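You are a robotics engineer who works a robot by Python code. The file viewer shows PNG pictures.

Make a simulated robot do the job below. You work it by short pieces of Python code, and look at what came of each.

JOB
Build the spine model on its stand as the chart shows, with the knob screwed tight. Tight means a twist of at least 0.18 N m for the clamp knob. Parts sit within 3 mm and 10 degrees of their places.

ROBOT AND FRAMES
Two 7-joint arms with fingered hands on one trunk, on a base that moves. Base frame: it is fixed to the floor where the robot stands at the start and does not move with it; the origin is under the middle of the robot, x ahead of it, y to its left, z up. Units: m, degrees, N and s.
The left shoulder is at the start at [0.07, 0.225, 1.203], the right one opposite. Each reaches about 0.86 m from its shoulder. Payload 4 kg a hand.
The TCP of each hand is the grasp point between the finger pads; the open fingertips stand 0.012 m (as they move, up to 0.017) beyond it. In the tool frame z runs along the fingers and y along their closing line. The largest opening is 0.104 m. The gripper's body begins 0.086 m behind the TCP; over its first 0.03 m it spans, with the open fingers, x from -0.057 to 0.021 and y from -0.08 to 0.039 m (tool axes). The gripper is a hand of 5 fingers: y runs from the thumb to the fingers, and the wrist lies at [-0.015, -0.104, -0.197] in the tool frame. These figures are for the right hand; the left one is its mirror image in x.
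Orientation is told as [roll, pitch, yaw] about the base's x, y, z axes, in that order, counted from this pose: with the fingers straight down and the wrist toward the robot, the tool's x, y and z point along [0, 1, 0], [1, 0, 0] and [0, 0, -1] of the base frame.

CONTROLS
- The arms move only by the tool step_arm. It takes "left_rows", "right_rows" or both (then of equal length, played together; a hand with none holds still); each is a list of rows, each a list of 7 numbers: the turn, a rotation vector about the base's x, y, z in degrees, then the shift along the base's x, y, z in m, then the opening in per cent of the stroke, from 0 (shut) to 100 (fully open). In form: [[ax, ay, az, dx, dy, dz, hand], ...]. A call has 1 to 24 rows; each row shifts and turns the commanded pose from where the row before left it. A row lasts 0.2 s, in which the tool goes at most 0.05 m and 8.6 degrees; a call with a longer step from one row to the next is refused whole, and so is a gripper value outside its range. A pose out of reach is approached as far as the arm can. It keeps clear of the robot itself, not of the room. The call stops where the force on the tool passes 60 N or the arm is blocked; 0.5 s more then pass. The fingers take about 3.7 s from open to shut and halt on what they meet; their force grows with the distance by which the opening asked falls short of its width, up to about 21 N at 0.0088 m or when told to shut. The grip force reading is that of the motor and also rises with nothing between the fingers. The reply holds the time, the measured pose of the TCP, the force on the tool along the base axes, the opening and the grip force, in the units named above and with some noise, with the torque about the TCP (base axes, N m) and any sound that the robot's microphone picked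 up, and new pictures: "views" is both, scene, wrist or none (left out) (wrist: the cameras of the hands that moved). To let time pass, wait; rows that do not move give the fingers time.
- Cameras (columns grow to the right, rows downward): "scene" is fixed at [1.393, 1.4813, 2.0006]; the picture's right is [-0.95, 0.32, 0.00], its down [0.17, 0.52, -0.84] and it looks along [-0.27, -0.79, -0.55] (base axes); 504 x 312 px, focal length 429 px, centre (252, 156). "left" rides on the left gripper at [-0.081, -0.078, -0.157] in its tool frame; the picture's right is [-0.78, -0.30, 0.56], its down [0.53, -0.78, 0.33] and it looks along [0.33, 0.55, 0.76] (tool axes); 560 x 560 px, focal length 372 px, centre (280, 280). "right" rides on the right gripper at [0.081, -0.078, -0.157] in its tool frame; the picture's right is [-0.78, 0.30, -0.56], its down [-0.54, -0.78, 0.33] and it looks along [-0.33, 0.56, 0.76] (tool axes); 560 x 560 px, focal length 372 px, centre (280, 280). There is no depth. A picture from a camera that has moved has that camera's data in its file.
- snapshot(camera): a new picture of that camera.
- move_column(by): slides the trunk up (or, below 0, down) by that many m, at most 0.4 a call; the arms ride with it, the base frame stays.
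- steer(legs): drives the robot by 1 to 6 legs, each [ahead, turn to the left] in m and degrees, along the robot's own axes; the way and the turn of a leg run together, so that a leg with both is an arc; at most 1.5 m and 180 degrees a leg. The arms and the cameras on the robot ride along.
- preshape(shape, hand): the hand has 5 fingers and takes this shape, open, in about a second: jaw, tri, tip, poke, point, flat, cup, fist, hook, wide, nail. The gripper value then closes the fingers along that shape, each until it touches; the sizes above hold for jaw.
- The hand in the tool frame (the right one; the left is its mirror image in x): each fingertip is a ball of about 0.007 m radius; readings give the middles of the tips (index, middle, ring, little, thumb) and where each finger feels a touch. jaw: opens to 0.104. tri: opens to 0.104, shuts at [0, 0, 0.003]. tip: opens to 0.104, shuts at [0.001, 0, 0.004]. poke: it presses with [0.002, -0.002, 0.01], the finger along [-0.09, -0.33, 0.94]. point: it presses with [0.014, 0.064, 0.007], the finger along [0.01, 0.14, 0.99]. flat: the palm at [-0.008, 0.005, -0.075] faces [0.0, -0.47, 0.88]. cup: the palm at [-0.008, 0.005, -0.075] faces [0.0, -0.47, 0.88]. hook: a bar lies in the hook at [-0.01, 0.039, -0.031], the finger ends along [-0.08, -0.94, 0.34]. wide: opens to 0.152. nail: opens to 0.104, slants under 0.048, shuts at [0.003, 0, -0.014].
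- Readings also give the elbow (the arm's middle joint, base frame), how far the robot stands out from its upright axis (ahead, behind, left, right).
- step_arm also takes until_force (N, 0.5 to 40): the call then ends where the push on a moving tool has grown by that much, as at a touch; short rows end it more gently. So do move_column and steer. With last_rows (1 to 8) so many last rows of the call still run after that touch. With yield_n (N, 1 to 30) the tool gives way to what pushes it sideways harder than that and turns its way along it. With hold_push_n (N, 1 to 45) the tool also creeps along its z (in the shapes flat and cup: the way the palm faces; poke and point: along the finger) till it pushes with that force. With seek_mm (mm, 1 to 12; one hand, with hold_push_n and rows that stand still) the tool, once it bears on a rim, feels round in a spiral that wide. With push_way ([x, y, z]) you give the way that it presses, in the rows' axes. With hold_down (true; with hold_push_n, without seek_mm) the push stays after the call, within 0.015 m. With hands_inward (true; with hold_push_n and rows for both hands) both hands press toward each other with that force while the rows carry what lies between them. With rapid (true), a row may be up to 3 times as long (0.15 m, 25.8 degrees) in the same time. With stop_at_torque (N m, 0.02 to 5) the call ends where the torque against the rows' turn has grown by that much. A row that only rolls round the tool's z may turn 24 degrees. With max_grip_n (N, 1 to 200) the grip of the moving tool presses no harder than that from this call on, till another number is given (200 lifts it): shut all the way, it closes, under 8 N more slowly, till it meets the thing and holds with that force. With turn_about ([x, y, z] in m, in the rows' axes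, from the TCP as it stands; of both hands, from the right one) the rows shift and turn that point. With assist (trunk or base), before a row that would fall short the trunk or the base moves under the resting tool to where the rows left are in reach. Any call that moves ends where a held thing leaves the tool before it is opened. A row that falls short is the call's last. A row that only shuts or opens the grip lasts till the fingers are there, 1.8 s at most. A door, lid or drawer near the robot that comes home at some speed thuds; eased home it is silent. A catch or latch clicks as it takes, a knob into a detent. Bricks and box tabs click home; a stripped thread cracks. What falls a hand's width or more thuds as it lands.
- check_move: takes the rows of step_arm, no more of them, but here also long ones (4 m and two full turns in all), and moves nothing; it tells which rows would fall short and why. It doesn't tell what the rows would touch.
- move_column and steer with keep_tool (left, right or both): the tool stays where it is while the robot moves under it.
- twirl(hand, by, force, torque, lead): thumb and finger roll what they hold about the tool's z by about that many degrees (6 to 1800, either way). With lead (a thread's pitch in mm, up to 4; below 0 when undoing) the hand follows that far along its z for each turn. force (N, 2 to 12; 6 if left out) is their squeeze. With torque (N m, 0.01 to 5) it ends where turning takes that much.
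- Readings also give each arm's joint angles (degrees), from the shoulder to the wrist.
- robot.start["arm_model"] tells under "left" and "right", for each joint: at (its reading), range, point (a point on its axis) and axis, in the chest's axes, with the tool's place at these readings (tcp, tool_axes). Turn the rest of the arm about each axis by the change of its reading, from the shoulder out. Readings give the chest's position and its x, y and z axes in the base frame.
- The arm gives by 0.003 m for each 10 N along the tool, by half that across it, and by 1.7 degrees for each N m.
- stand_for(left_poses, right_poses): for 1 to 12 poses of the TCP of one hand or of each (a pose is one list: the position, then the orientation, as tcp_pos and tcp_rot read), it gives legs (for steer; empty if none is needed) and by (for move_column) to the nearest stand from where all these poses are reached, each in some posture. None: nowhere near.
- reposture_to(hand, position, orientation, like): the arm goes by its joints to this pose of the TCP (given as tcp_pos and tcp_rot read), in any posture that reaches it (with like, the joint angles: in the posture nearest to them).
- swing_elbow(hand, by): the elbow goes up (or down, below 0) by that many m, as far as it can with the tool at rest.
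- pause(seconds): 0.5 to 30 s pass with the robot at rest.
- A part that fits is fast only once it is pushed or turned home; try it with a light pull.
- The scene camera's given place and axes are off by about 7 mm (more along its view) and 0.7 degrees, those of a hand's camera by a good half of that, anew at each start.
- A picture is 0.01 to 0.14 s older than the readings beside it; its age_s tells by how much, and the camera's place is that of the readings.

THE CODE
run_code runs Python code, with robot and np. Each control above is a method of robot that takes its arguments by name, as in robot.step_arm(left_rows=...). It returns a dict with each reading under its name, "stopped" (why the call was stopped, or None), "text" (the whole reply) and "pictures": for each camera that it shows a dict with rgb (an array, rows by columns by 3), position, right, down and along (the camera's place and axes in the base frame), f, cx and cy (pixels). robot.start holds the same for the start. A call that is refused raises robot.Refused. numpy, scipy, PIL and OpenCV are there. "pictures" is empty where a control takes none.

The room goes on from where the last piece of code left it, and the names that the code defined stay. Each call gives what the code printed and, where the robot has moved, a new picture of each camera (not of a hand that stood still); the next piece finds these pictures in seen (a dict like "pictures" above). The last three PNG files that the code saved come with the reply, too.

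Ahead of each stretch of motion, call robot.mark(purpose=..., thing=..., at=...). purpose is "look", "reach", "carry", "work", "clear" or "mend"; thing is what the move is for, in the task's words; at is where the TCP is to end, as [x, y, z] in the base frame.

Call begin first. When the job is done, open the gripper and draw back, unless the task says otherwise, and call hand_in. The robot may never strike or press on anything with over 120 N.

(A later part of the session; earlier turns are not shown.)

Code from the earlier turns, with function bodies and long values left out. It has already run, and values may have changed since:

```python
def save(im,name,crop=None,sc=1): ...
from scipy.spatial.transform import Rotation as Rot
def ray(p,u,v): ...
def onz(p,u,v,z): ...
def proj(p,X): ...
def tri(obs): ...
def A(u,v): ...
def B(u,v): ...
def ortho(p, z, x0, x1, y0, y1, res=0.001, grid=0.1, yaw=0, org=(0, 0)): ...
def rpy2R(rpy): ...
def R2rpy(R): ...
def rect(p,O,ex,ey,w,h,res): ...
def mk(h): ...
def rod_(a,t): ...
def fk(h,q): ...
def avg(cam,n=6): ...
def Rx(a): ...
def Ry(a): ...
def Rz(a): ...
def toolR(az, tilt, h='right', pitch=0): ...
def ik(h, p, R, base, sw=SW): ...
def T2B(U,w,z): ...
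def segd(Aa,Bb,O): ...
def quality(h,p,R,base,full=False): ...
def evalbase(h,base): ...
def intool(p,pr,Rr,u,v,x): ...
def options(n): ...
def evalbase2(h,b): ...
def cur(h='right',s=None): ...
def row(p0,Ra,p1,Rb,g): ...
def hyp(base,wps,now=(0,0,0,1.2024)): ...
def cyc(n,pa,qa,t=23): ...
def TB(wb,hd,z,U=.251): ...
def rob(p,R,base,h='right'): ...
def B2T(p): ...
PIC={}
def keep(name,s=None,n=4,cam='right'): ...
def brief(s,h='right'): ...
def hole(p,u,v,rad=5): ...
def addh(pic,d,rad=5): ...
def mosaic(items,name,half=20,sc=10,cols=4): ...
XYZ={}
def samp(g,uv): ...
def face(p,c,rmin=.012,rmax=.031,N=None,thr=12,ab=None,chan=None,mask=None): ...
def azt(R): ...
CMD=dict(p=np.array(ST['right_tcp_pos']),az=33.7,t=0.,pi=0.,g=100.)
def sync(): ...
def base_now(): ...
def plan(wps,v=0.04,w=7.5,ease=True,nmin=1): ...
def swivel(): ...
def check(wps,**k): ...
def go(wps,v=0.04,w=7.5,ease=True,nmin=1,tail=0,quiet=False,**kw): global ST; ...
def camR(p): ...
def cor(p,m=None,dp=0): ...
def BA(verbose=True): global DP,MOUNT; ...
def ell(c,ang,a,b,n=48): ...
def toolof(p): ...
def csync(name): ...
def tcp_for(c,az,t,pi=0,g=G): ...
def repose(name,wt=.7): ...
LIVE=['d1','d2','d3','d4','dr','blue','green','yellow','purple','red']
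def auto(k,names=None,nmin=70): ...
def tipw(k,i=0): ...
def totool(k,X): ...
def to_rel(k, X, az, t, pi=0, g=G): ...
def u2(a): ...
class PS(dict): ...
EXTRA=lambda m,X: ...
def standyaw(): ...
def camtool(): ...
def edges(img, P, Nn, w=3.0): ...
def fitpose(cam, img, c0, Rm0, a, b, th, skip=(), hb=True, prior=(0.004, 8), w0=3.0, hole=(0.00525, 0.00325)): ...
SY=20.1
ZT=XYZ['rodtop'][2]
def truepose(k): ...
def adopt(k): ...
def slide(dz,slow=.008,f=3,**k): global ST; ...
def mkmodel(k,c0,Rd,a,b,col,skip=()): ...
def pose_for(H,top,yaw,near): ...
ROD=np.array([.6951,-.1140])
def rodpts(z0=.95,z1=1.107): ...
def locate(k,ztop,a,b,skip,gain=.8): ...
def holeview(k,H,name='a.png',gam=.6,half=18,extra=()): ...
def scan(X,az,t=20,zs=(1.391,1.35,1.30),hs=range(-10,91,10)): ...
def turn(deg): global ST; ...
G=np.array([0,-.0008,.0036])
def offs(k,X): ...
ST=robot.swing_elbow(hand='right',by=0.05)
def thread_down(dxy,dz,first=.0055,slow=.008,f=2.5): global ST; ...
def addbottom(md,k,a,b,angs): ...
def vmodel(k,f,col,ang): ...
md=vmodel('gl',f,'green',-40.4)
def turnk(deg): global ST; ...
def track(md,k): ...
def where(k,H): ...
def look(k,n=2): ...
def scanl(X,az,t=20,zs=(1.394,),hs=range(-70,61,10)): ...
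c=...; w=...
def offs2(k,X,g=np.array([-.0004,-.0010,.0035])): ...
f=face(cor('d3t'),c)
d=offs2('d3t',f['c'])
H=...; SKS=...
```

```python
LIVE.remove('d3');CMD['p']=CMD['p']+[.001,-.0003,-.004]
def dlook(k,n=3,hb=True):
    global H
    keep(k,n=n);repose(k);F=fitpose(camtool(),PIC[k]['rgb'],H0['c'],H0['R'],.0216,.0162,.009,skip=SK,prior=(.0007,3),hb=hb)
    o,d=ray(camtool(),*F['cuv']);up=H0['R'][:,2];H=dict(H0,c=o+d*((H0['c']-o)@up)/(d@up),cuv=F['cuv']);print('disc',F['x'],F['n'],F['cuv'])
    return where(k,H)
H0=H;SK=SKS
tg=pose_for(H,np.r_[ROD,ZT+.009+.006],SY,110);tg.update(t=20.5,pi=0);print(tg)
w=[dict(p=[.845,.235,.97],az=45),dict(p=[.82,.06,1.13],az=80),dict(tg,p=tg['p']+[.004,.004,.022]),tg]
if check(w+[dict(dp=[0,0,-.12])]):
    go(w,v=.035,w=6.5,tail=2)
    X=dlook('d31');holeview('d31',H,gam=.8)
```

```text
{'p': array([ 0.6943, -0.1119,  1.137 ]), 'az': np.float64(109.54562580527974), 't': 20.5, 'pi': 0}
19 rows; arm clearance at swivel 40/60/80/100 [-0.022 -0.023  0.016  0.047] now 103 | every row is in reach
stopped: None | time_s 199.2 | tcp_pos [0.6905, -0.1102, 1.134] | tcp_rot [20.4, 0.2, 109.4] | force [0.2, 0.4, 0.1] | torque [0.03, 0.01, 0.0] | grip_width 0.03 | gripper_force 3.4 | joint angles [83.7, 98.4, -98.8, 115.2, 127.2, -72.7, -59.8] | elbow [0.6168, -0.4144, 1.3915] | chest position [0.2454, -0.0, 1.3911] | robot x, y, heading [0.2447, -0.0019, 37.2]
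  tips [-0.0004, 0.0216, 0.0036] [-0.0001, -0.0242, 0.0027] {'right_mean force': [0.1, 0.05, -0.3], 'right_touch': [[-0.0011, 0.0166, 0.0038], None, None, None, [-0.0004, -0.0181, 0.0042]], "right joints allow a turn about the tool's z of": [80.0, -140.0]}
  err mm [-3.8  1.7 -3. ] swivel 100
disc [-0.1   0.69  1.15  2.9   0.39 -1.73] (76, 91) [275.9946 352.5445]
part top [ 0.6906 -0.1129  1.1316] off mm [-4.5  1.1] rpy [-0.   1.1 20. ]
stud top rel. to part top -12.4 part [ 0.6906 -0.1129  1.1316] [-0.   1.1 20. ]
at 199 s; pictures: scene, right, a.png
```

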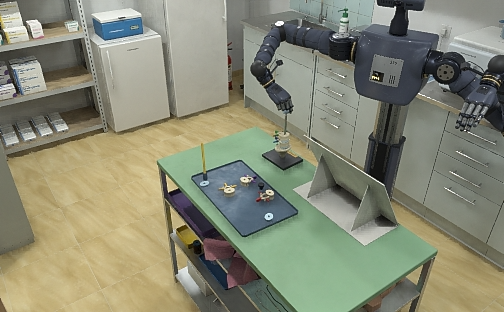

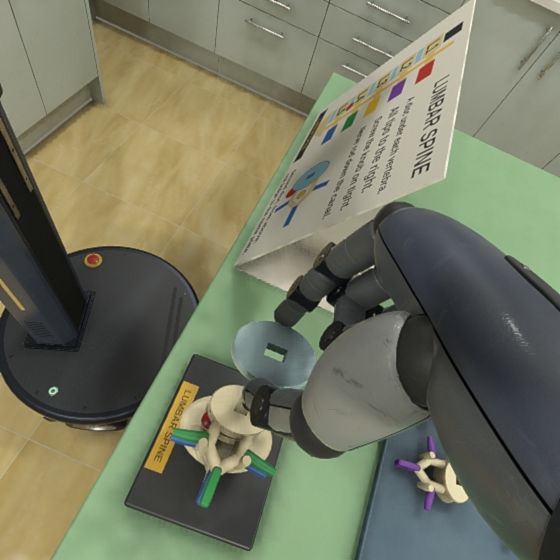

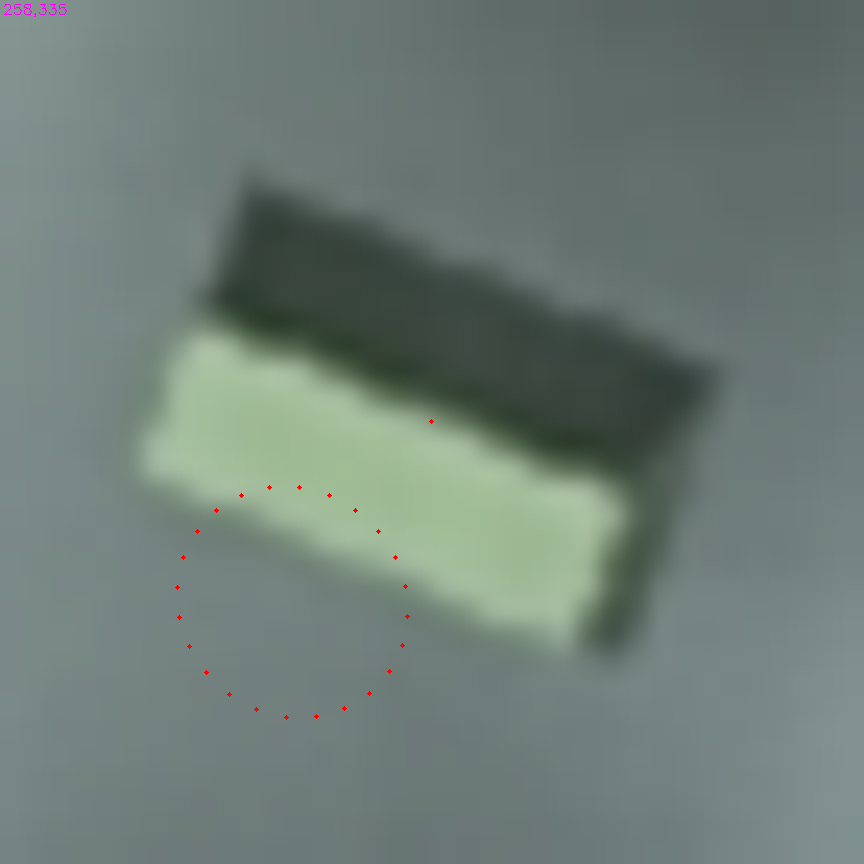

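```python
e=np.r_[X[:2]-ROD,0]
go([dict(dp=-.75*e+[0,0,-.0015])],v=.002,ease=False,tail=1)
X=dlook('d32');holeview('d32',H,gam=.8)
```

```text
stopped: None | time_s 199.9 | tcp_pos [0.6965, -0.1117, 1.1344] | tcp_rot [20.4, 0.2, 109.4] | force [-0.3, 1.2, 0.2] | torque [-0.02, 0.02, -0.01] | grip_width 0.03 | gripper_force 3.1 | joint angles [83.7, 98.1, -98.7, 114.3, 127.5, -73.1, -60.3] | elbow [0.6181, -0.414, 1.3916] | chest position [0.2463, 0.0008, 1.3917] | robot x, y, heading [0.2447, -0.0019, 37.2]
  tips [-0.0004, 0.0216, 0.0036] [-0.0001, -0.0242, 0.0027] {'right_touch': [[-0.0009, 0.0159, 0.0038], None, None, None, [-0.001, -0.0181, 0.0041]], "right joints allow a turn about the tool's z of": [90.0, -140.0]}
  err mm [-1.2  1.1 -1.1] swivel 100
disc [-0.46  1.28  2.13  1.8  -1.93 -2.98] (72, 91) [275.8551 352.1796]
part top [ 0.696  -0.1139  1.1318] off mm [0.9 0.1] rpy [-0.1  1.1 20. ]
stud top rel. to part top -12.6 part [ 0.696  -0.1139  1.1318] [-0.1  1.1 20. ]
at 200 s; pictures: scene, right, a.png
```

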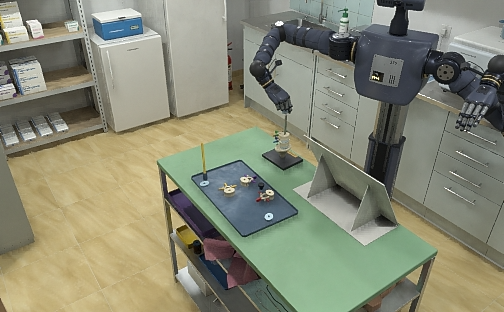

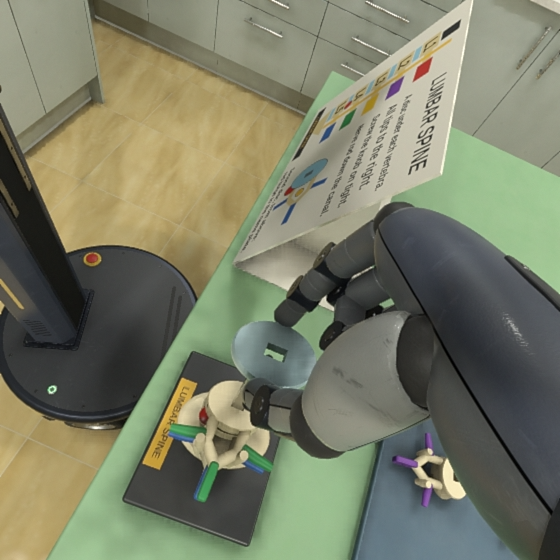

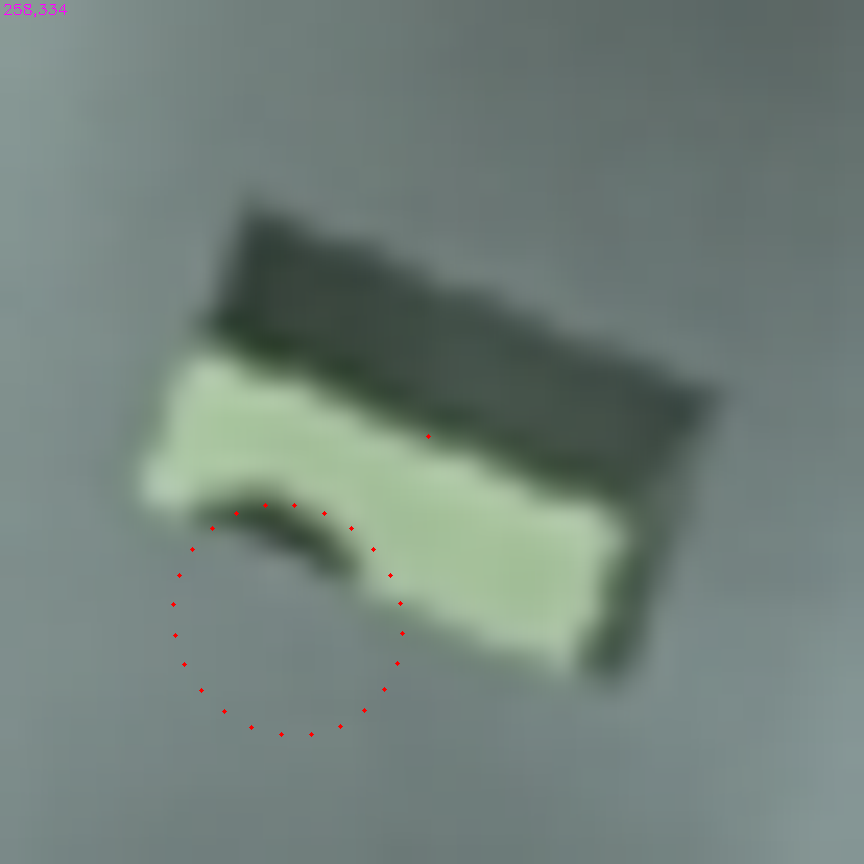

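```python
def guard(w,v=.002,f=2):
    sv={k:w[-1].get(k,w[0].get(k,CMD[k])) for k in('az','t','pi')};go(w,v=v,ease=False,until_force=f);CMD.update(sv)
guard([dict(dp=[-.0002,0,-.012],az=110.5)])
X=dlook('d33',hb=False);holeview('d33',H,gam=.8)
```

```text
stopped: None | time_s 201.6 | tcp_pos [0.6975, -0.1113, 1.1241] | tcp_rot [20.5, 0.2, 110.4] | force [0.6, 0.1, -1.3] | torque [-0.01, -0.01, 0.0] | grip_width 0.03 | gripper_force 3.3 | joint angles [82.7, 96.9, -99.6, 113.2, 127.3, -72.3, -62.1] | elbow [0.6225, -0.4113, 1.3883] | chest position [0.2463, 0.0009, 1.3917] | robot x, y, heading [0.2447, -0.0019, 37.2]
  tips [-0.0004, 0.0216, 0.0036] [-0.0001, -0.0242, 0.0027] {'right_touch': [[-0.0008, 0.0158, 0.004], None, None, None, [-0.0014, -0.0185, 0.004]], "right joints allow a turn about the tool's z of": [100.0, -140.0]}
  err mm [-0.   1.5  0.6] swivel 100
disc [ 0.25  0.39  0.31 -0.45  0.91 -0.28] (72, 83) [276.1599 352.4568]
part top [ 0.6976 -0.1132  1.1215] off mm [2.5 0.8] rpy [-0.1  1.2 21. ]
stud top rel. to part top -2.2 part [ 0.6976 -0.1132  1.1215] [-0.1  1.2 21. ]
at 202 s; pictures: scene, right, a.png
```

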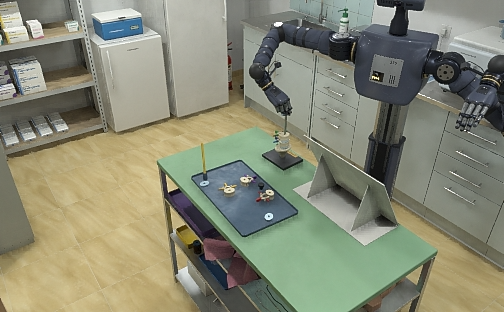

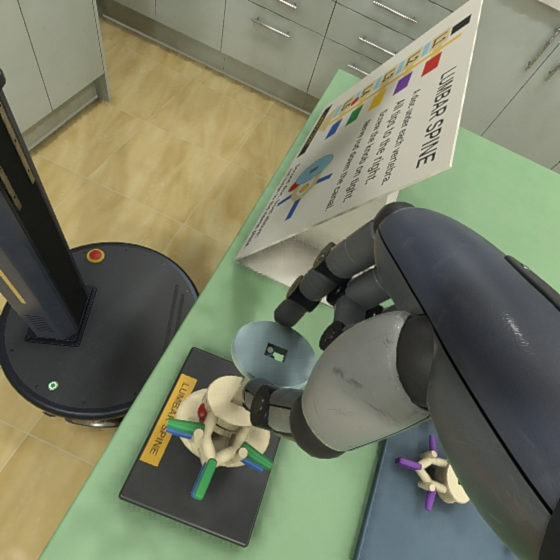

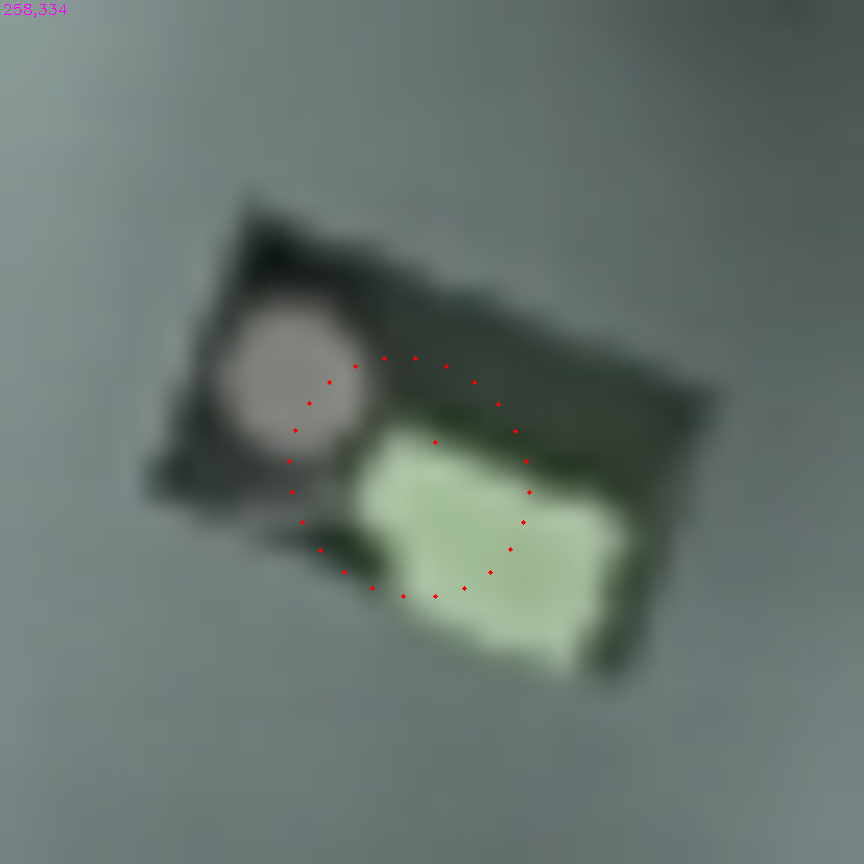

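```python
go([dict(dp=-.0021*u2(SY)+[0,0,-.002])],v=.0016,ease=False,tail=2)
X=dlook('d34',hb=False);holeview('d34',H,gam=.8)
```

```text
stopped: None | time_s 202.4 | tcp_pos [0.6949, -0.1114, 1.1218] | tcp_rot [20.4, 0.2, 110.4] | force [-0.6, 0.8, -1.5] | torque [-0.02, 0.02, 0.01] | grip_width 0.03 | gripper_force 2.8 | joint angles [82.4, 97.1, -99.9, 113.6, 127.1, -71.7, -62.3] | elbow [0.6201, -0.4132, 1.3911] | chest position [0.2462, 0.0008, 1.3917] | robot x, y, heading [0.2447, -0.0019, 37.2]
  tips [-0.0004, 0.0216, 0.0036] [-0.0001, -0.0242, 0.0027] {'right_mean force': [-0.3, 0.32, 0.28], 'right_touch': [[-0.0009, 0.0157, 0.0035], None, None, None, [-0.0015, -0.0186, 0.0044]], "right joints allow a turn about the tool's z of": [90.0, -140.0]}
  err mm [-0.6  2.1  0.3] swivel 101
disc [ 0.38  0.22 -0.05 -0.18  1.74  0.1 ] (78, 83) [276.2361 352.4995]
part top [ 0.6952 -0.1134  1.1191] off mm [0.1 0.6] rpy [-0.   1.1 21. ]
stud top rel. to part top 0.1 part [ 0.6952 -0.1134  1.1191] [-0.   1.1 21. ]
at 202 s; pictures: scene, a.png
```

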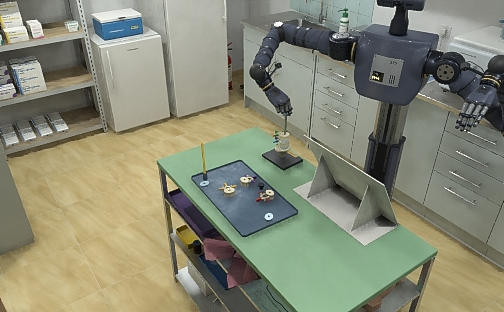

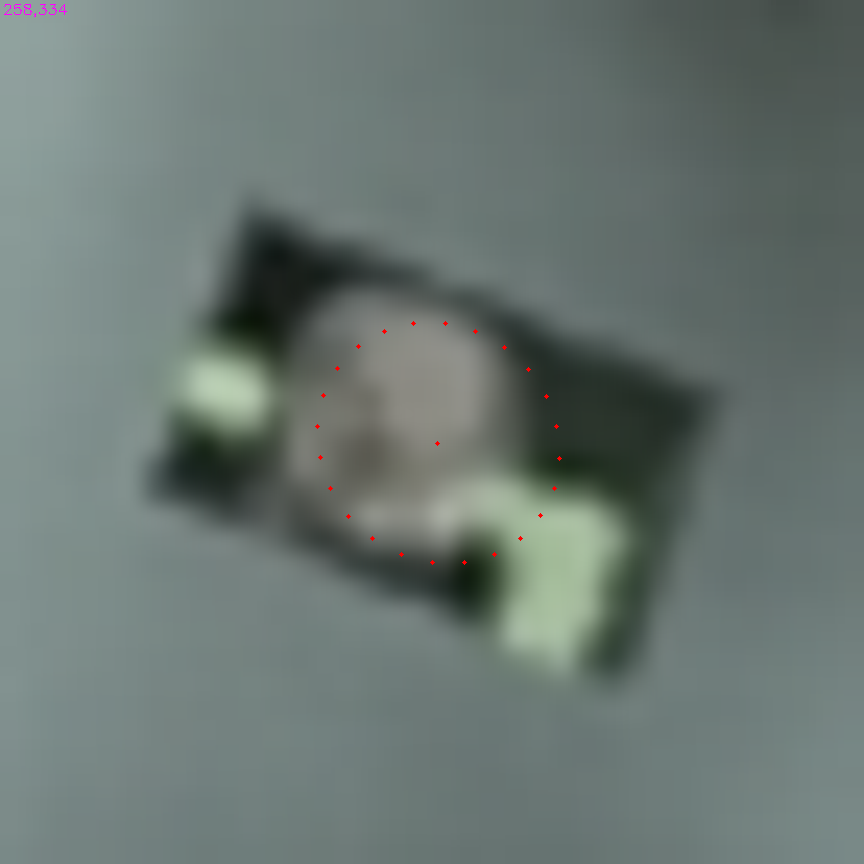

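```python
thread_down(-.001*u2(SY),1.1218-1.019+.004)
X=dlook('d35',hb=False);print(swivel())
```

```text
16 rows
stopped: stopped in row 16 (right hand): the force on the tool changed by as much as was asked; the commanded pose now lies on the row's line, as far along as the tool got | time_s 209.2 | tcp_pos [0.6951, -0.1135, 1.0161] | tcp_rot [20.4, 0.2, 110.4] | force [-0.4, 1.0, 1.9] | torque [0.01, -0.02, -0.05] | grip_width 0.0304 | gripper_force 2.9 | joint angles [71.7, 88.6, -108.0, 105.1, 128.9, -57.2, -75.2] | elbow [0.6572, -0.387, 1.3762] | chest position [0.246, 0.0009, 1.3917] | robot x, y, heading [0.2447, -0.0019, 37.2]
  tips [-0.0004, 0.0216, 0.0036] [0.0006, -0.024, 0.0036] {'right_touch': [[-0.0004, 0.0158, 0.0041], None, None, None, [0.0002, -0.0184, 0.0029]], "right joints allow a turn about the tool's z of": [190.0, -140.0], 'stopped in row 16 (right hand)': "the force on the tool changed by as much as was asked; the commanded pose now lies on the row's line, as far along as the tool got"}
disc [ 0.4   0.69  0.09  0.06 -1.53 -1.74] (64, 83) [276.3415 351.7119]
part top [ 0.6951 -0.1147  1.0139] off mm [-0.  -0.7] rpy [-0.   1.1 21. ]
115
at 209 s; pictures: scene, right
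```

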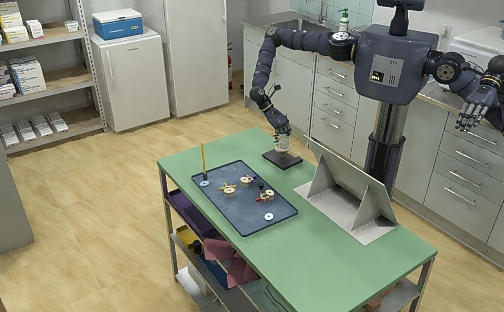

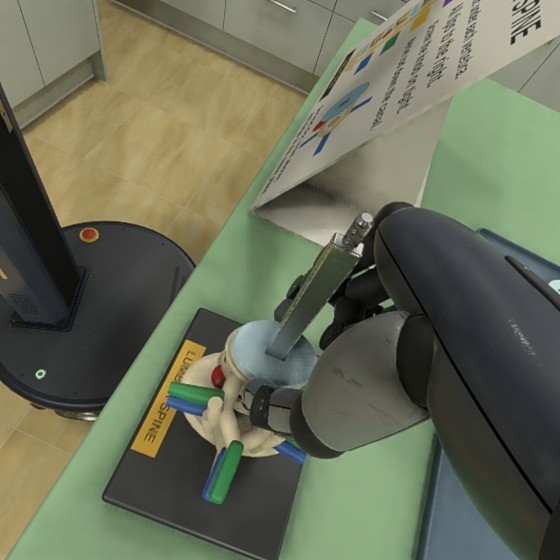

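```python
CMD['p']=np.array(ST['right_tcp_pos'])
c=XYZ['yellow']-[.0005,0,0]
w=[dict(dp=.01*u2(SY)+[0,0,.018]),dict(dp=.05*u2(SY)+[0,0,.02],g=50,az=103),dict(p=[.90,-.02,1.04],az=55,g=59),dict(p=tcp_for(c+[-.008,-.004,.07],1.2,23,0,G),az=6,t=23,pi=0),dict(p=tcp_for(c+[0,0,.014],1.2,23,0,G),az=1.2)]
def vpick(n,k,ang):
    global md,H
    keep(k+'h',n=2);repose(k+'h');f=face(cor(k+'h'),c);print(f['c'],f['ang'],f['ab'],f['n']);d=offs2(k+'h',f['c'],G)
    if np.linalg.norm(d)>.006 or ST['stopped']: return False
    go([dict(dp=d*.7+[0,0,.8835-toolof(k+'h')[0][2]])],v=.009,quiet=True)
    keep(k+'l',n=3);repose(k+'l');f=face(cor(k+'l'),c);print(f['c'],f['ang'],f['ab'],f['n']);d=offs2(k+'l',f['c'],G)
    if np.linalg.norm(d)>.0025 or ST['stopped'] or ST.get('right_touch'): brief(ST);return False
    md=vmodel(k+'l',f,n,ang);print(md['c'],Rot.from_matrix(toolof(k+'l')[1]@md['R']).as_euler('xyz',degrees=True))
    go([dict(g=0)],tail=1,max_grip_n=6);return True
if check([dict(g=42)]+w+[dict(dp=[0,0,-.025])]):
    robot.mark(purpose="clear",thing="third disc",at=[.752,-.093,1.055])
    go([dict(g=42,dp=[0,0,.001])],quiet=True)
    robot.mark(purpose="reach",thing="yellow vertebra L3",at=[1.018,0.067,0.883])
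    go(w,w=8)
    if vpick('yellow','y',1.2):
        robot.mark(purpose="carry",thing="yellow vertebra L3",at=[0.698,-0.114,1.032])
        go([dict(dp=[-.002,0,.016])],v=.007)
        keep('yu',n=3);repose('yu');H=track(md,'yu')
```

```text
18 rows; arm clearance at swivel 40/60/80/100 [-0.023  0.007  0.035  0.06 ] now 115 | every row is in reach
stopped: None | time_s 214.9 | tcp_pos [1.0174, 0.0662, 0.9089] | tcp_rot [22.9, 0.1, 1.5] | force [-0.7, 0.4, 0.1] | torque [0.0, 0.0, 0.0] | grip_width 0.0619 | gripper_force 0.0 | joint angles [62.4, 48.4, -103.6, 59.1, 37.7, -17.6, 103.1] | elbow [0.7431, -0.1964, 1.2793] | chest position [0.2462, 0.0006, 1.3915] | robot x, y, heading [0.2447, -0.0019, 37.2]
  tips [0.0002, 0.0371, 0.0033] [0.0008, -0.0381, 0.0027] {"right joints allow a turn about the tool's z of": [70.0, -60.0]}
  err mm [-0.3 -0.7  2. ] swivel 114
[1.0179 0.0676 0.8896] 1.3574264346436422 [23.038  17.0188] 102
offset mm: along y 1.38, along x -0.29
[1.0165 0.0696 0.8896] 1.6021666006543 [22.9963 16.955 ] 105
offset mm: along y -1.06, along x 0.77
[ 0.0044 -0.0019 -0.0048] [0.    0.    1.771]
stopped: None | time_s 217.7 | tcp_pos [1.0183, 0.0669, 0.8836] | tcp_rot [22.8, 0.0, 1.4] | force [-0.1, -0.2, -0.6] | torque [0.0, -0.01, 0.0] | grip_width 0.042 | gripper_force 5.8 | joint angles [59.2, 44.8, -102.9, 52.2, 37.7, -14.2, 102.9] | elbow [0.7393, -0.1818, 1.2628] | chest position [0.2462, 0.0009, 1.3914] | robot x, y, heading [0.2447, -0.0019, 37.2]
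  tips [-0.0009, 0.0283, 0.004] [0.0005, -0.0313, 0.0026] {'right_mean force': [0.19, -0.05, 0.16], 'right_touch': [[0.0, 0.0235, 0.0045], None, None, None, [0.0011, -0.0249, 0.0036]], "right joints allow a turn about the tool's z of": [70.0, -50.0]}
  err mm [-0.4  0.2  2.1] swivel 115
stopped: None | time_s 219.0 | tcp_pos [1.0165, 0.0657, 0.8993] | tcp_rot [22.8, 0.0, 1.5] | force [0.3, -0.3, 0.7] | torque [-0.03, -0.03, -0.02] | grip_width 0.042 | gripper_force 5.8 | joint angles [60.6, 47.3, -102.2, 56.8, 37.5, -16.6, 102.5] | elbow [0.7427, -0.1925, 1.2706] | chest position [0.2463, 0.0009, 1.3914] | robot x, y, heading [0.2447, -0.0019, 37.2]
  tips [-0.0009, 0.0283, 0.004] [0.0005, -0.0313, 0.0026] {'right_touch': [[0.0001, 0.0223, 0.0049], None, None, None, [0.0012, -0.0249, 0.0035]], "right joints allow a turn about the tool's z of": [70.0, -50.0]}
  err mm [-0.2 -1.   1.8] swivel 113
track yu [-0.43 -0.37 -0.34] [ 2.3   1.47 -0.87] bias 0.42 110 117
at 219 s; pictures: scene, right
```

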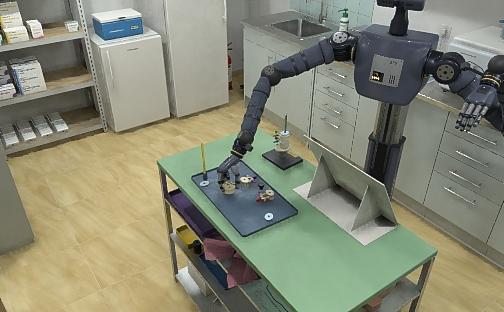

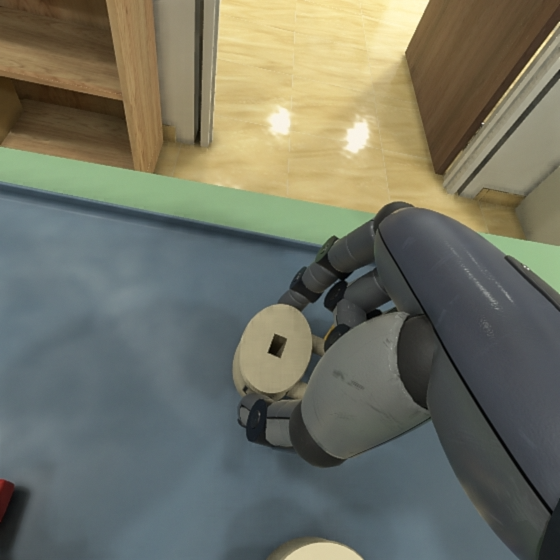

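```python
LIVE.remove('yellow')
def go2(w,wslow,vs=.0035,v=.035,wr=7.5,tail=0,**kw):
    global ST
    rows,Y,_=plan(w,v,wr);y=Y[-1];CMD.update(p=y[:3].copy(),az=y[3],t=y[4],pi=y[5],g=float(np.clip(y[6],0,100)))
    r2,Y,_=plan(wslow,vs,3,False);y=Y[-1];CMD.update(p=y[:3].copy(),az=y[3],t=y[4],pi=y[5],g=float(np.clip(y[6],0,100)))
    rows+=r2+[[0,0,0,0,0,0,CMD['g']]]*tail;nch=int(np.ceil(len(rows)/24));sz=int(np.ceil(len(rows)/nch))
    for i in range(0,len(rows),sz):
        ST=robot.step_arm(**{HAND+'_rows':rows[i:i+sz]},**kw)
        if ST['stopped']: break
    brief(ST,HAND);print('  err mm',((np.array(ST[HAND+'_tcp_pos'])-CMD['p'])*1000).round(1),'swivel',swivel())
    if ST['stopped']: sync()
HAND='right'
tg=pose_for(H,np.r_[ROD,ZT+.025+.006],SY,20);print(tg)
w=[dict(p=[.99,.058,.98],az=6),dict(p=[.83,-.03,1.155],az=20,t=tg['t'],pi=tg['pi'])]
if check(w):
    go(w,quiet=True)
    if not ST['stopped']:
        turnk(-45)
        H,X=look('y0');t,R=toolof(PIC['y0']['raw']);print('cam-based minus reading',(t-CMD['p'])*1000)
        tg=pose_for(H,np.r_[ROD,ZT+.025+.006],SY,20);print(tg)
        w=[dict(tg,p=tg['p']+[0,0,.018])]
        if check(w+[dict(dp=[0,0,-.13])]):
            go2(w,[tg],v=.025);H,X=look('y1')
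```

```text
{'p': array([ 0.698 , -0.1149,  1.144 ]), 'az': np.float64(20.727081292217925), 't': np.float64(20.59828055310196), 'pi': np.float64(-1.453966178685477)}
10 rows; arm clearance at swivel 40/60/80/100 [-0.018  0.014  0.044  0.071] now 113 | every row is in reach
stopped: None | time_s 228.4 | tcp_pos [0.8289, -0.0254, 1.157] | tcp_rot [20.6, -1.1, 20.1] | force [-0.3, 0.8, -0.4] | torque [0.0, -0.03, 0.03] | grip_width 0.0421 | gripper_force 6.2 | joint angles [89.9, 24.5, -100.0, 89.8, 75.3, -39.1, 52.7] | elbow [0.5756, -0.3916, 1.3902] | chest position [0.2455, -0.0001, 1.3937] | robot x, y, heading [0.2454, 0.0014, -7.8]
  tips [-0.0009, 0.0283, 0.004] [0.001, -0.0306, 0.0029] {'right_touch': [[-0.0001, 0.023, 0.0036], None, None, None, [0.0021, -0.0248, 0.0036]]}
  base [ 0.2455 -0.0001 -7.3887  1.3937] err [-1.1  4.6  2. ] swivel 98
track y0 [-0.24 -0.02 -0.24] [ 3.31  2.17 -1.24] bias 0.46 109 117
part top [ 0.8264 -0.024   1.1637] off mm [131.3  90. ] rpy [ 1.  1. 19.]
cam-based minus reading [0.3845 0.2485 1.6021]
{'p': array([ 0.6979, -0.1153,  1.1441]), 'az': np.float64(21.127800636325503), 't': np.float64(19.580193381281106), 'pi': np.float64(-2.1377568569716954)}
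9 rows; arm clearance at swivel 40/60/80/100 [0.113 0.113 0.113 0.113] now 98 | every row is in reach
stopped: None | time_s 231.4 | tcp_pos [0.6982, -0.1159, 1.1454] | tcp_rot [19.5, -1.9, 21.3] | force [-0.6, 0.3, -0.4] | torque [0.01, 0.03, -0.01] | grip_width 0.0428 | gripper_force 5.9 | joint angles [88.9, 49.9, -102.7, 122.2, 59.3, -40.3, 63.1] | elbow [0.482, -0.4974, 1.3845] | chest position [0.2453, -0.0004, 1.394] | robot x, y, heading [0.2454, 0.0014, -7.8]
  tips [0.0006, 0.027, 0.0035] [-0.0004, -0.0308, 0.0038] {'right_touch': [[0.0005, 0.0218, 0.0041], None, None, None, [0.0012, -0.0263, 0.0028]], "right joints allow a turn about the tool's z of": [130.0, -20.0]}
  err mm [ 0.3 -0.6  1.3] swivel 97
track y1 [-0.73 -0.76 -0.45] [ 2.4   1.78 -0.17] bias 0.56 109 117
part top [ 0.6951 -0.1149  1.1516] off mm [ 0.  -0.9] rpy [-1.  -0.2 21.4]
at 231 s; pictures: scene, right, left
```

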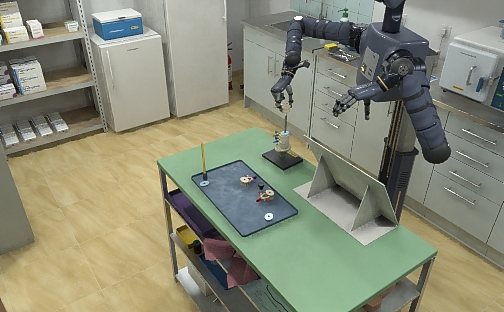

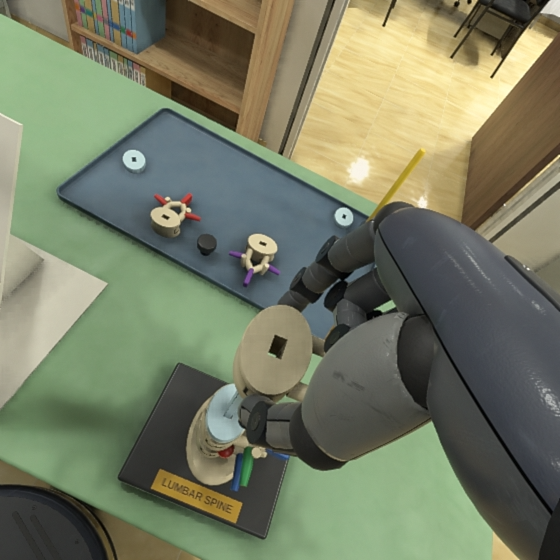

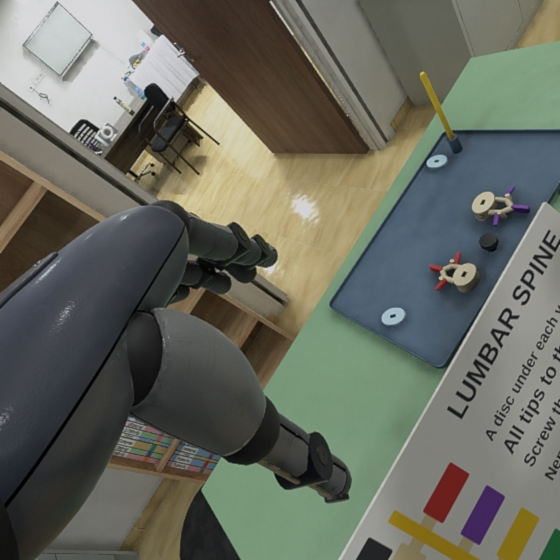

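```python
keep('L1',cam='left')
guard([dict(dp=[0,.001,-.004],t=20.4,az=20.6),dict(dp=[0,0,-(X[2]-.004-1.1345)])],v=.0022)
H,X=look('y2',4);holeview('y2',H)
```

```text
stopped: None | time_s 233.4 | tcp_pos [0.699, -0.1145, 1.1265] | tcp_rot [20.4, -2.1, 20.5] | force [-0.2, -1.1, -0.6] | torque [0.01, 0.02, -0.02] | grip_width 0.0421 | gripper_force 6.2 | joint angles [85.7, 49.8, -102.7, 121.3, 55.5, -38.9, 65.1] | elbow [0.4823, -0.4981, 1.3714] | chest position [0.2455, -0.0002, 1.394] | robot x, y, heading [0.2454, 0.0014, -7.8]
  tips [0.0006, 0.027, 0.0035] [0.0003, -0.0312, 0.0033] {'right_touch': [[0.0005, 0.0233, 0.005], None, None, None, [0.0023, -0.0261, 0.0022]], "right joints allow a turn about the tool's z of": [130.0, -10.0]}
  err mm [ 1.1 -0.2 -0.5] swivel 96
track y2 [-0.28 -0.45 -0.25] [ 2.79  2.57 -1.3 ] bias 0.59 112 117
part top [ 0.6958 -0.1131  1.1326] off mm [0.7 0.9] rpy [ 0.4  0.5 19.4]
stud top rel. to part top -13.3 part [ 0.6958 -0.1131  1.1326] [ 0.4  0.5 19.4]
at 233 s; pictures: scene, right, a.png
```

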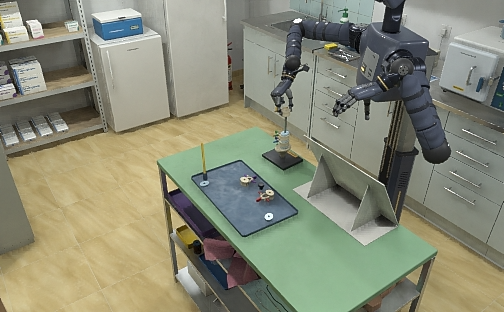

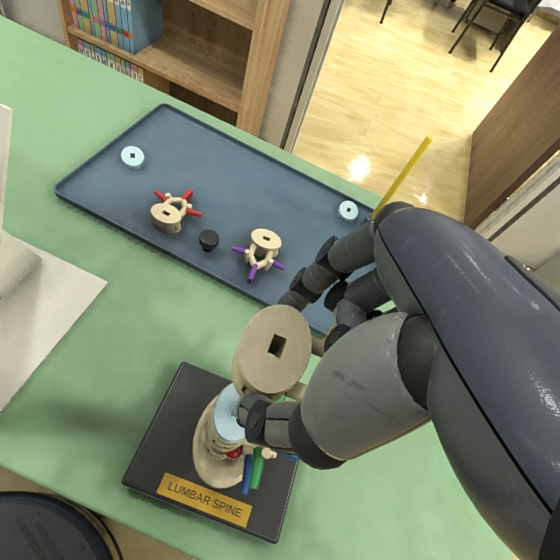

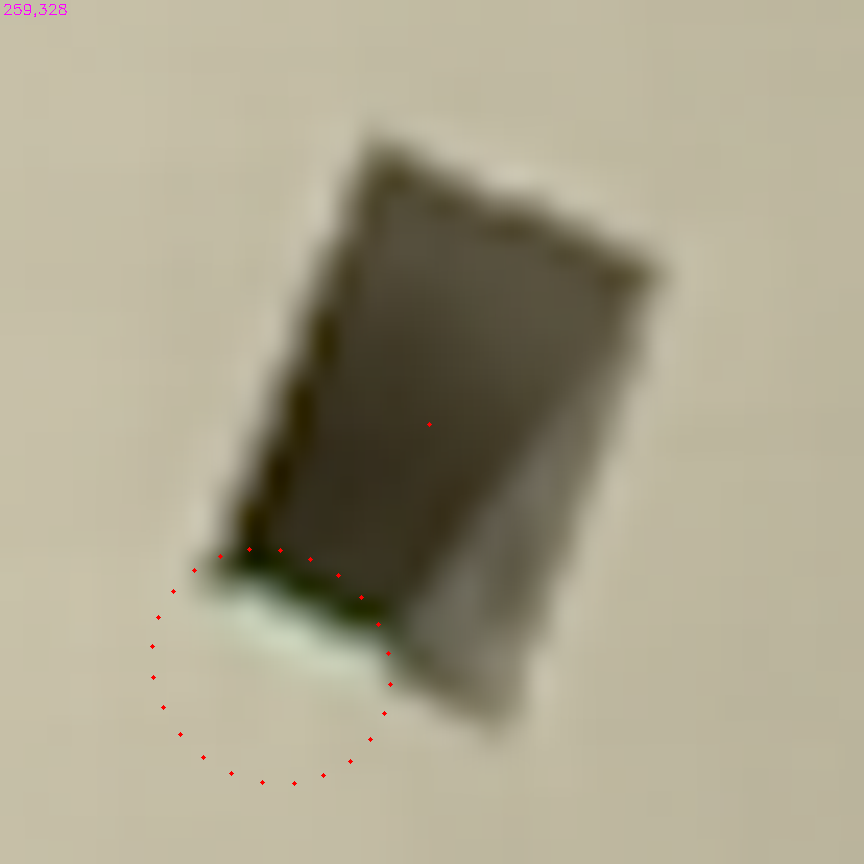

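```python
guard([dict(dp=-.0018*u2(SY)),dict(dp=[0,0,-.006])],v=.001,f=2.5)
H,X=look('y3',3);holeview('y3',H)
```

```text
stopped: None | time_s 235.5 | tcp_pos [0.697, -0.1158, 1.1193] | tcp_rot [20.4, -2.1, 20.5] | force [-0.6, 0.1, -0.6] | torque [0.05, 0.0, 0.06] | grip_width 0.042 | gripper_force 6.0 | joint angles [84.7, 50.0, -102.8, 121.6, 54.2, -38.7, 65.6] | elbow [0.4833, -0.4966, 1.3675] | chest position [0.2455, -0.0002, 1.394] | robot x, y, heading [0.2454, 0.0014, -7.8]
  tips [0.0006, 0.027, 0.0035] [-0.0008, -0.031, 0.002] {'right_touch': [[-0.0004, 0.022, 0.004], None, None, None, [0.0003, -0.0264, 0.0032]], "right joints allow a turn about the tool's z of": [130.0, -10.0]}
  err mm [ 0.8 -0.9 -1.7] swivel 97
track y3 [-0.8  -0.77 -0.46] [3.66 1.34 0.48] bias 0.41 110 117
part top [ 0.6938 -0.1148  1.1264] off mm [-1.3 -0.8] rpy [ 1.1 -0.8 21.2]
stud top rel. to part top -7.2 part [ 0.6938 -0.1148  1.1264] [ 1.1 -0.8 21.2]
at 236 s; pictures: scene, right, a.png
```

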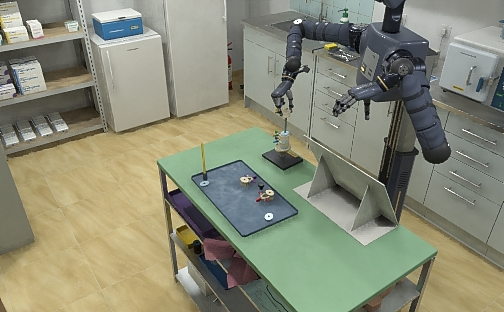

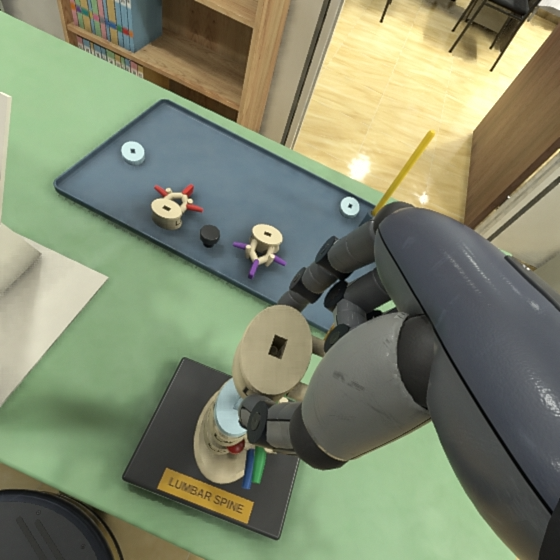

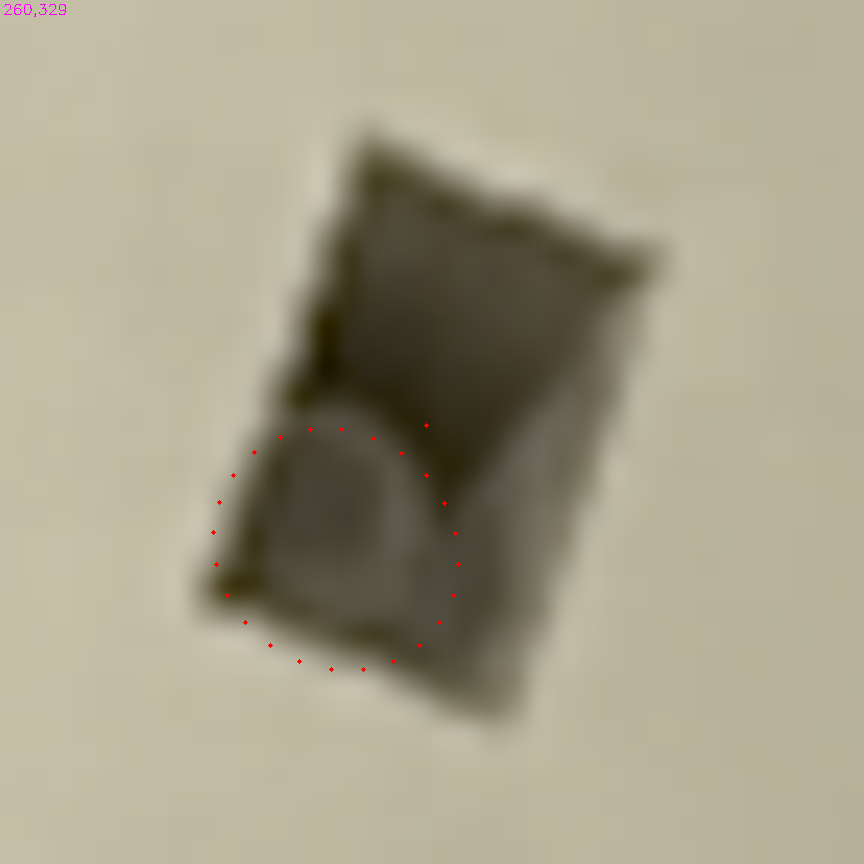

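```python
thread_down(.0004*u2(SY+90)+.0002*u2(SY),X[2]-1.040+.003,first=.002,f=3)
H,X=look('y4');print(swivel())
```

```text
13 rows
stopped: stopped in row 13 (right hand): the force on the tool changed by as much as was asked; the commanded pose now lies on the row's line, as far along as the tool got | time_s 241.0 | tcp_pos [0.697, -0.1135, 1.0342] | tcp_rot [20.4, -2.0, 20.4] | force [0.0, 0.1, 1.5] | torque [0.01, 0.0, 0.03] | grip_width 0.042 | gripper_force 5.7 | joint angles [72.7, 46.9, -104.1, 114.2, 40.4, -32.7, 69.1] | elbow [0.484, -0.4866, 1.3152] | chest position [0.2453, -0.0003, 1.3939] | robot x, y, heading [0.2454, 0.0014, -7.8]
  tips [0.0006, 0.027, 0.0035] [0.0013, -0.0316, 0.0027] {'right_touch': [[0.0005, 0.0216, 0.0043], None, None, None, [0.0005, -0.0266, 0.0031]], "right joints allow a turn about the tool's z of": [130.0, -30.0], 'stopped in row 13 (right hand)': "the force on the tool changed by as much as was asked; the commanded pose now lies on the row's line, as far along as the tool got"}
track y4 [-0.24 -0.71 -0.25] [ 2.75  2.33 -1.62] bias 0.21 85 117
part top [ 0.6937 -0.1124  1.0404] off mm [-1.4  1.6] rpy [ 0.3  0.3 19.1]
96
at 241 s; pictures: scene, right
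```

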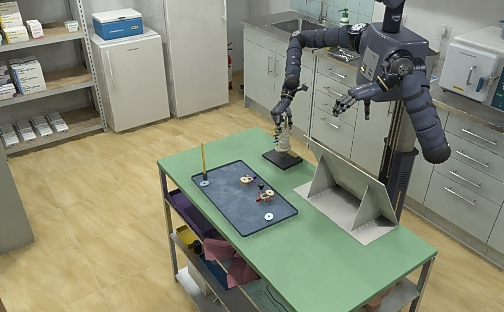

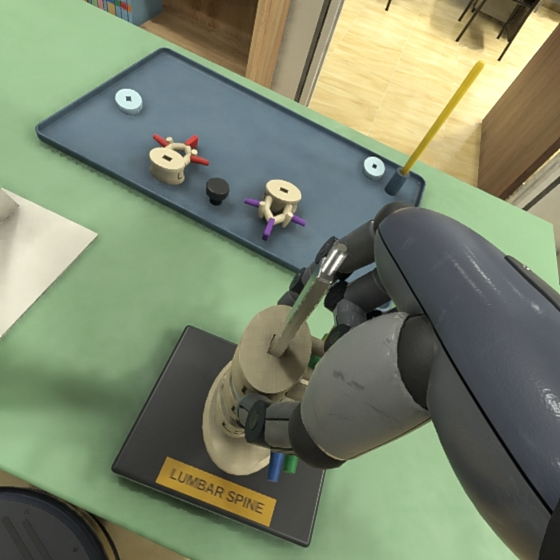

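```python
w=[dict(dp=-.008*u2(110)+[0,0,.03]),dict(p=[.722,-.18,1.10],az=14,g=54),dict(p=[.77,-.35,1.15],az=-5,t=20,pi=0,g=51)]
if check([dict(g=58)]+w):
    robot.mark(purpose="clear",thing="yellow vertebra L3",at=[.722,-.18,1.10])
    go([dict(g=58,dp=[0,0,.0005])],quiet=True)
    robot.mark(purpose="reach",thing="fourth disc",at=[0.910,0.262,0.877])
    go(w,quiet=True)
    if not ST['stopped'] and ST['right_tcp_pos'][2]>1.14 and ST['right_elbow'][2]>1.25:
        turn(58)
        keep('d4v',n=2);repose('d4v');auto('d4v',['d4'])
        c=XYZ['d4']-[.0007,0,0]
        w=[dict(p=tcp_for(c+[0,-.004,.08],53,20,0,G),az=53,t=20,pi=0),dict(p=tcp_for(c+[0,0,.024],53,20,0,G))]
        if check(w+[dict(dp=[0,0,-.025])]) and swivel()>93:
            go2(w,[dict(dp=[0,0,-.012])])
            keep('d4h',n=2);repose('d4h');f=face(cor('d4h'),c);print(f['c'],f['ang'],f['ab'],f['n'],f['cuv']);d=offs2('d4h',f['c'])
```

```text
9 rows; arm clearance at swivel 40/60/80/100 [0.116 0.116 0.116 0.116] now 96 | every row is in reach
stopped: None | time_s 248.0 | tcp_pos [0.8203, 0.2565, 1.1497] | tcp_rot [20.1, -0.1, 52.9] | force [-0.6, 0.0, 0.0] | torque [0.0, 0.02, 0.02] | grip_width 0.0538 | gripper_force 0.1 | joint angles [91.9, 69.3, -104.1, 104.8, 77.9, -37.3, 45.5] | elbow [0.7836, -0.1757, 1.3924] | chest position [0.2473, 0.0005, 1.3955] | robot x, y, heading [0.2475, -0.0015, 50.6]
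  tips [-0.0001, 0.0334, 0.004] [-0.0009, -0.0347, 0.0031] {}
  base [ 0.2473  0.0005 50.4615  1.3955]
9 rows; arm clearance at swivel 40/60/80/100 [-0.009  0.017  0.05   0.087] now 98 | every row is in reach
stopped: None | time_s 250.9 | tcp_pos [0.9098, 0.2627, 0.8902] | tcp_rot [20.1, 0.0, 52.9] | force [0.2, 0.0, 0.7] | torque [0.01, 0.0, 0.0] | grip_width 0.0538 | gripper_force 0.1 | joint angles [51.0, 44.4, -82.4, 50.4, 119.1, -21.7, -20.4] | elbow [0.7566, -0.0763, 1.2389] | chest position [0.2452, -0.0008, 1.3952] | robot x, y, heading [0.2475, -0.0015, 50.5]
  tips [-0.0001, 0.0334, 0.004] [-0.0009, -0.0347, 0.0031] {"right joints allow a turn about the tool's z of": [0.0, -30.0]}
  err mm [-0.4  0.4  1.2] swivel 98
[0.9085 0.263  0.8736] 53.57061289089086 [21.6742 16.2837] 112 (np.float64(269.34940940791745), np.float64(358.6839733279261))
offset mm: along y 0.12, along x 0.32
at 251 s; pictures: scene, right, left
```

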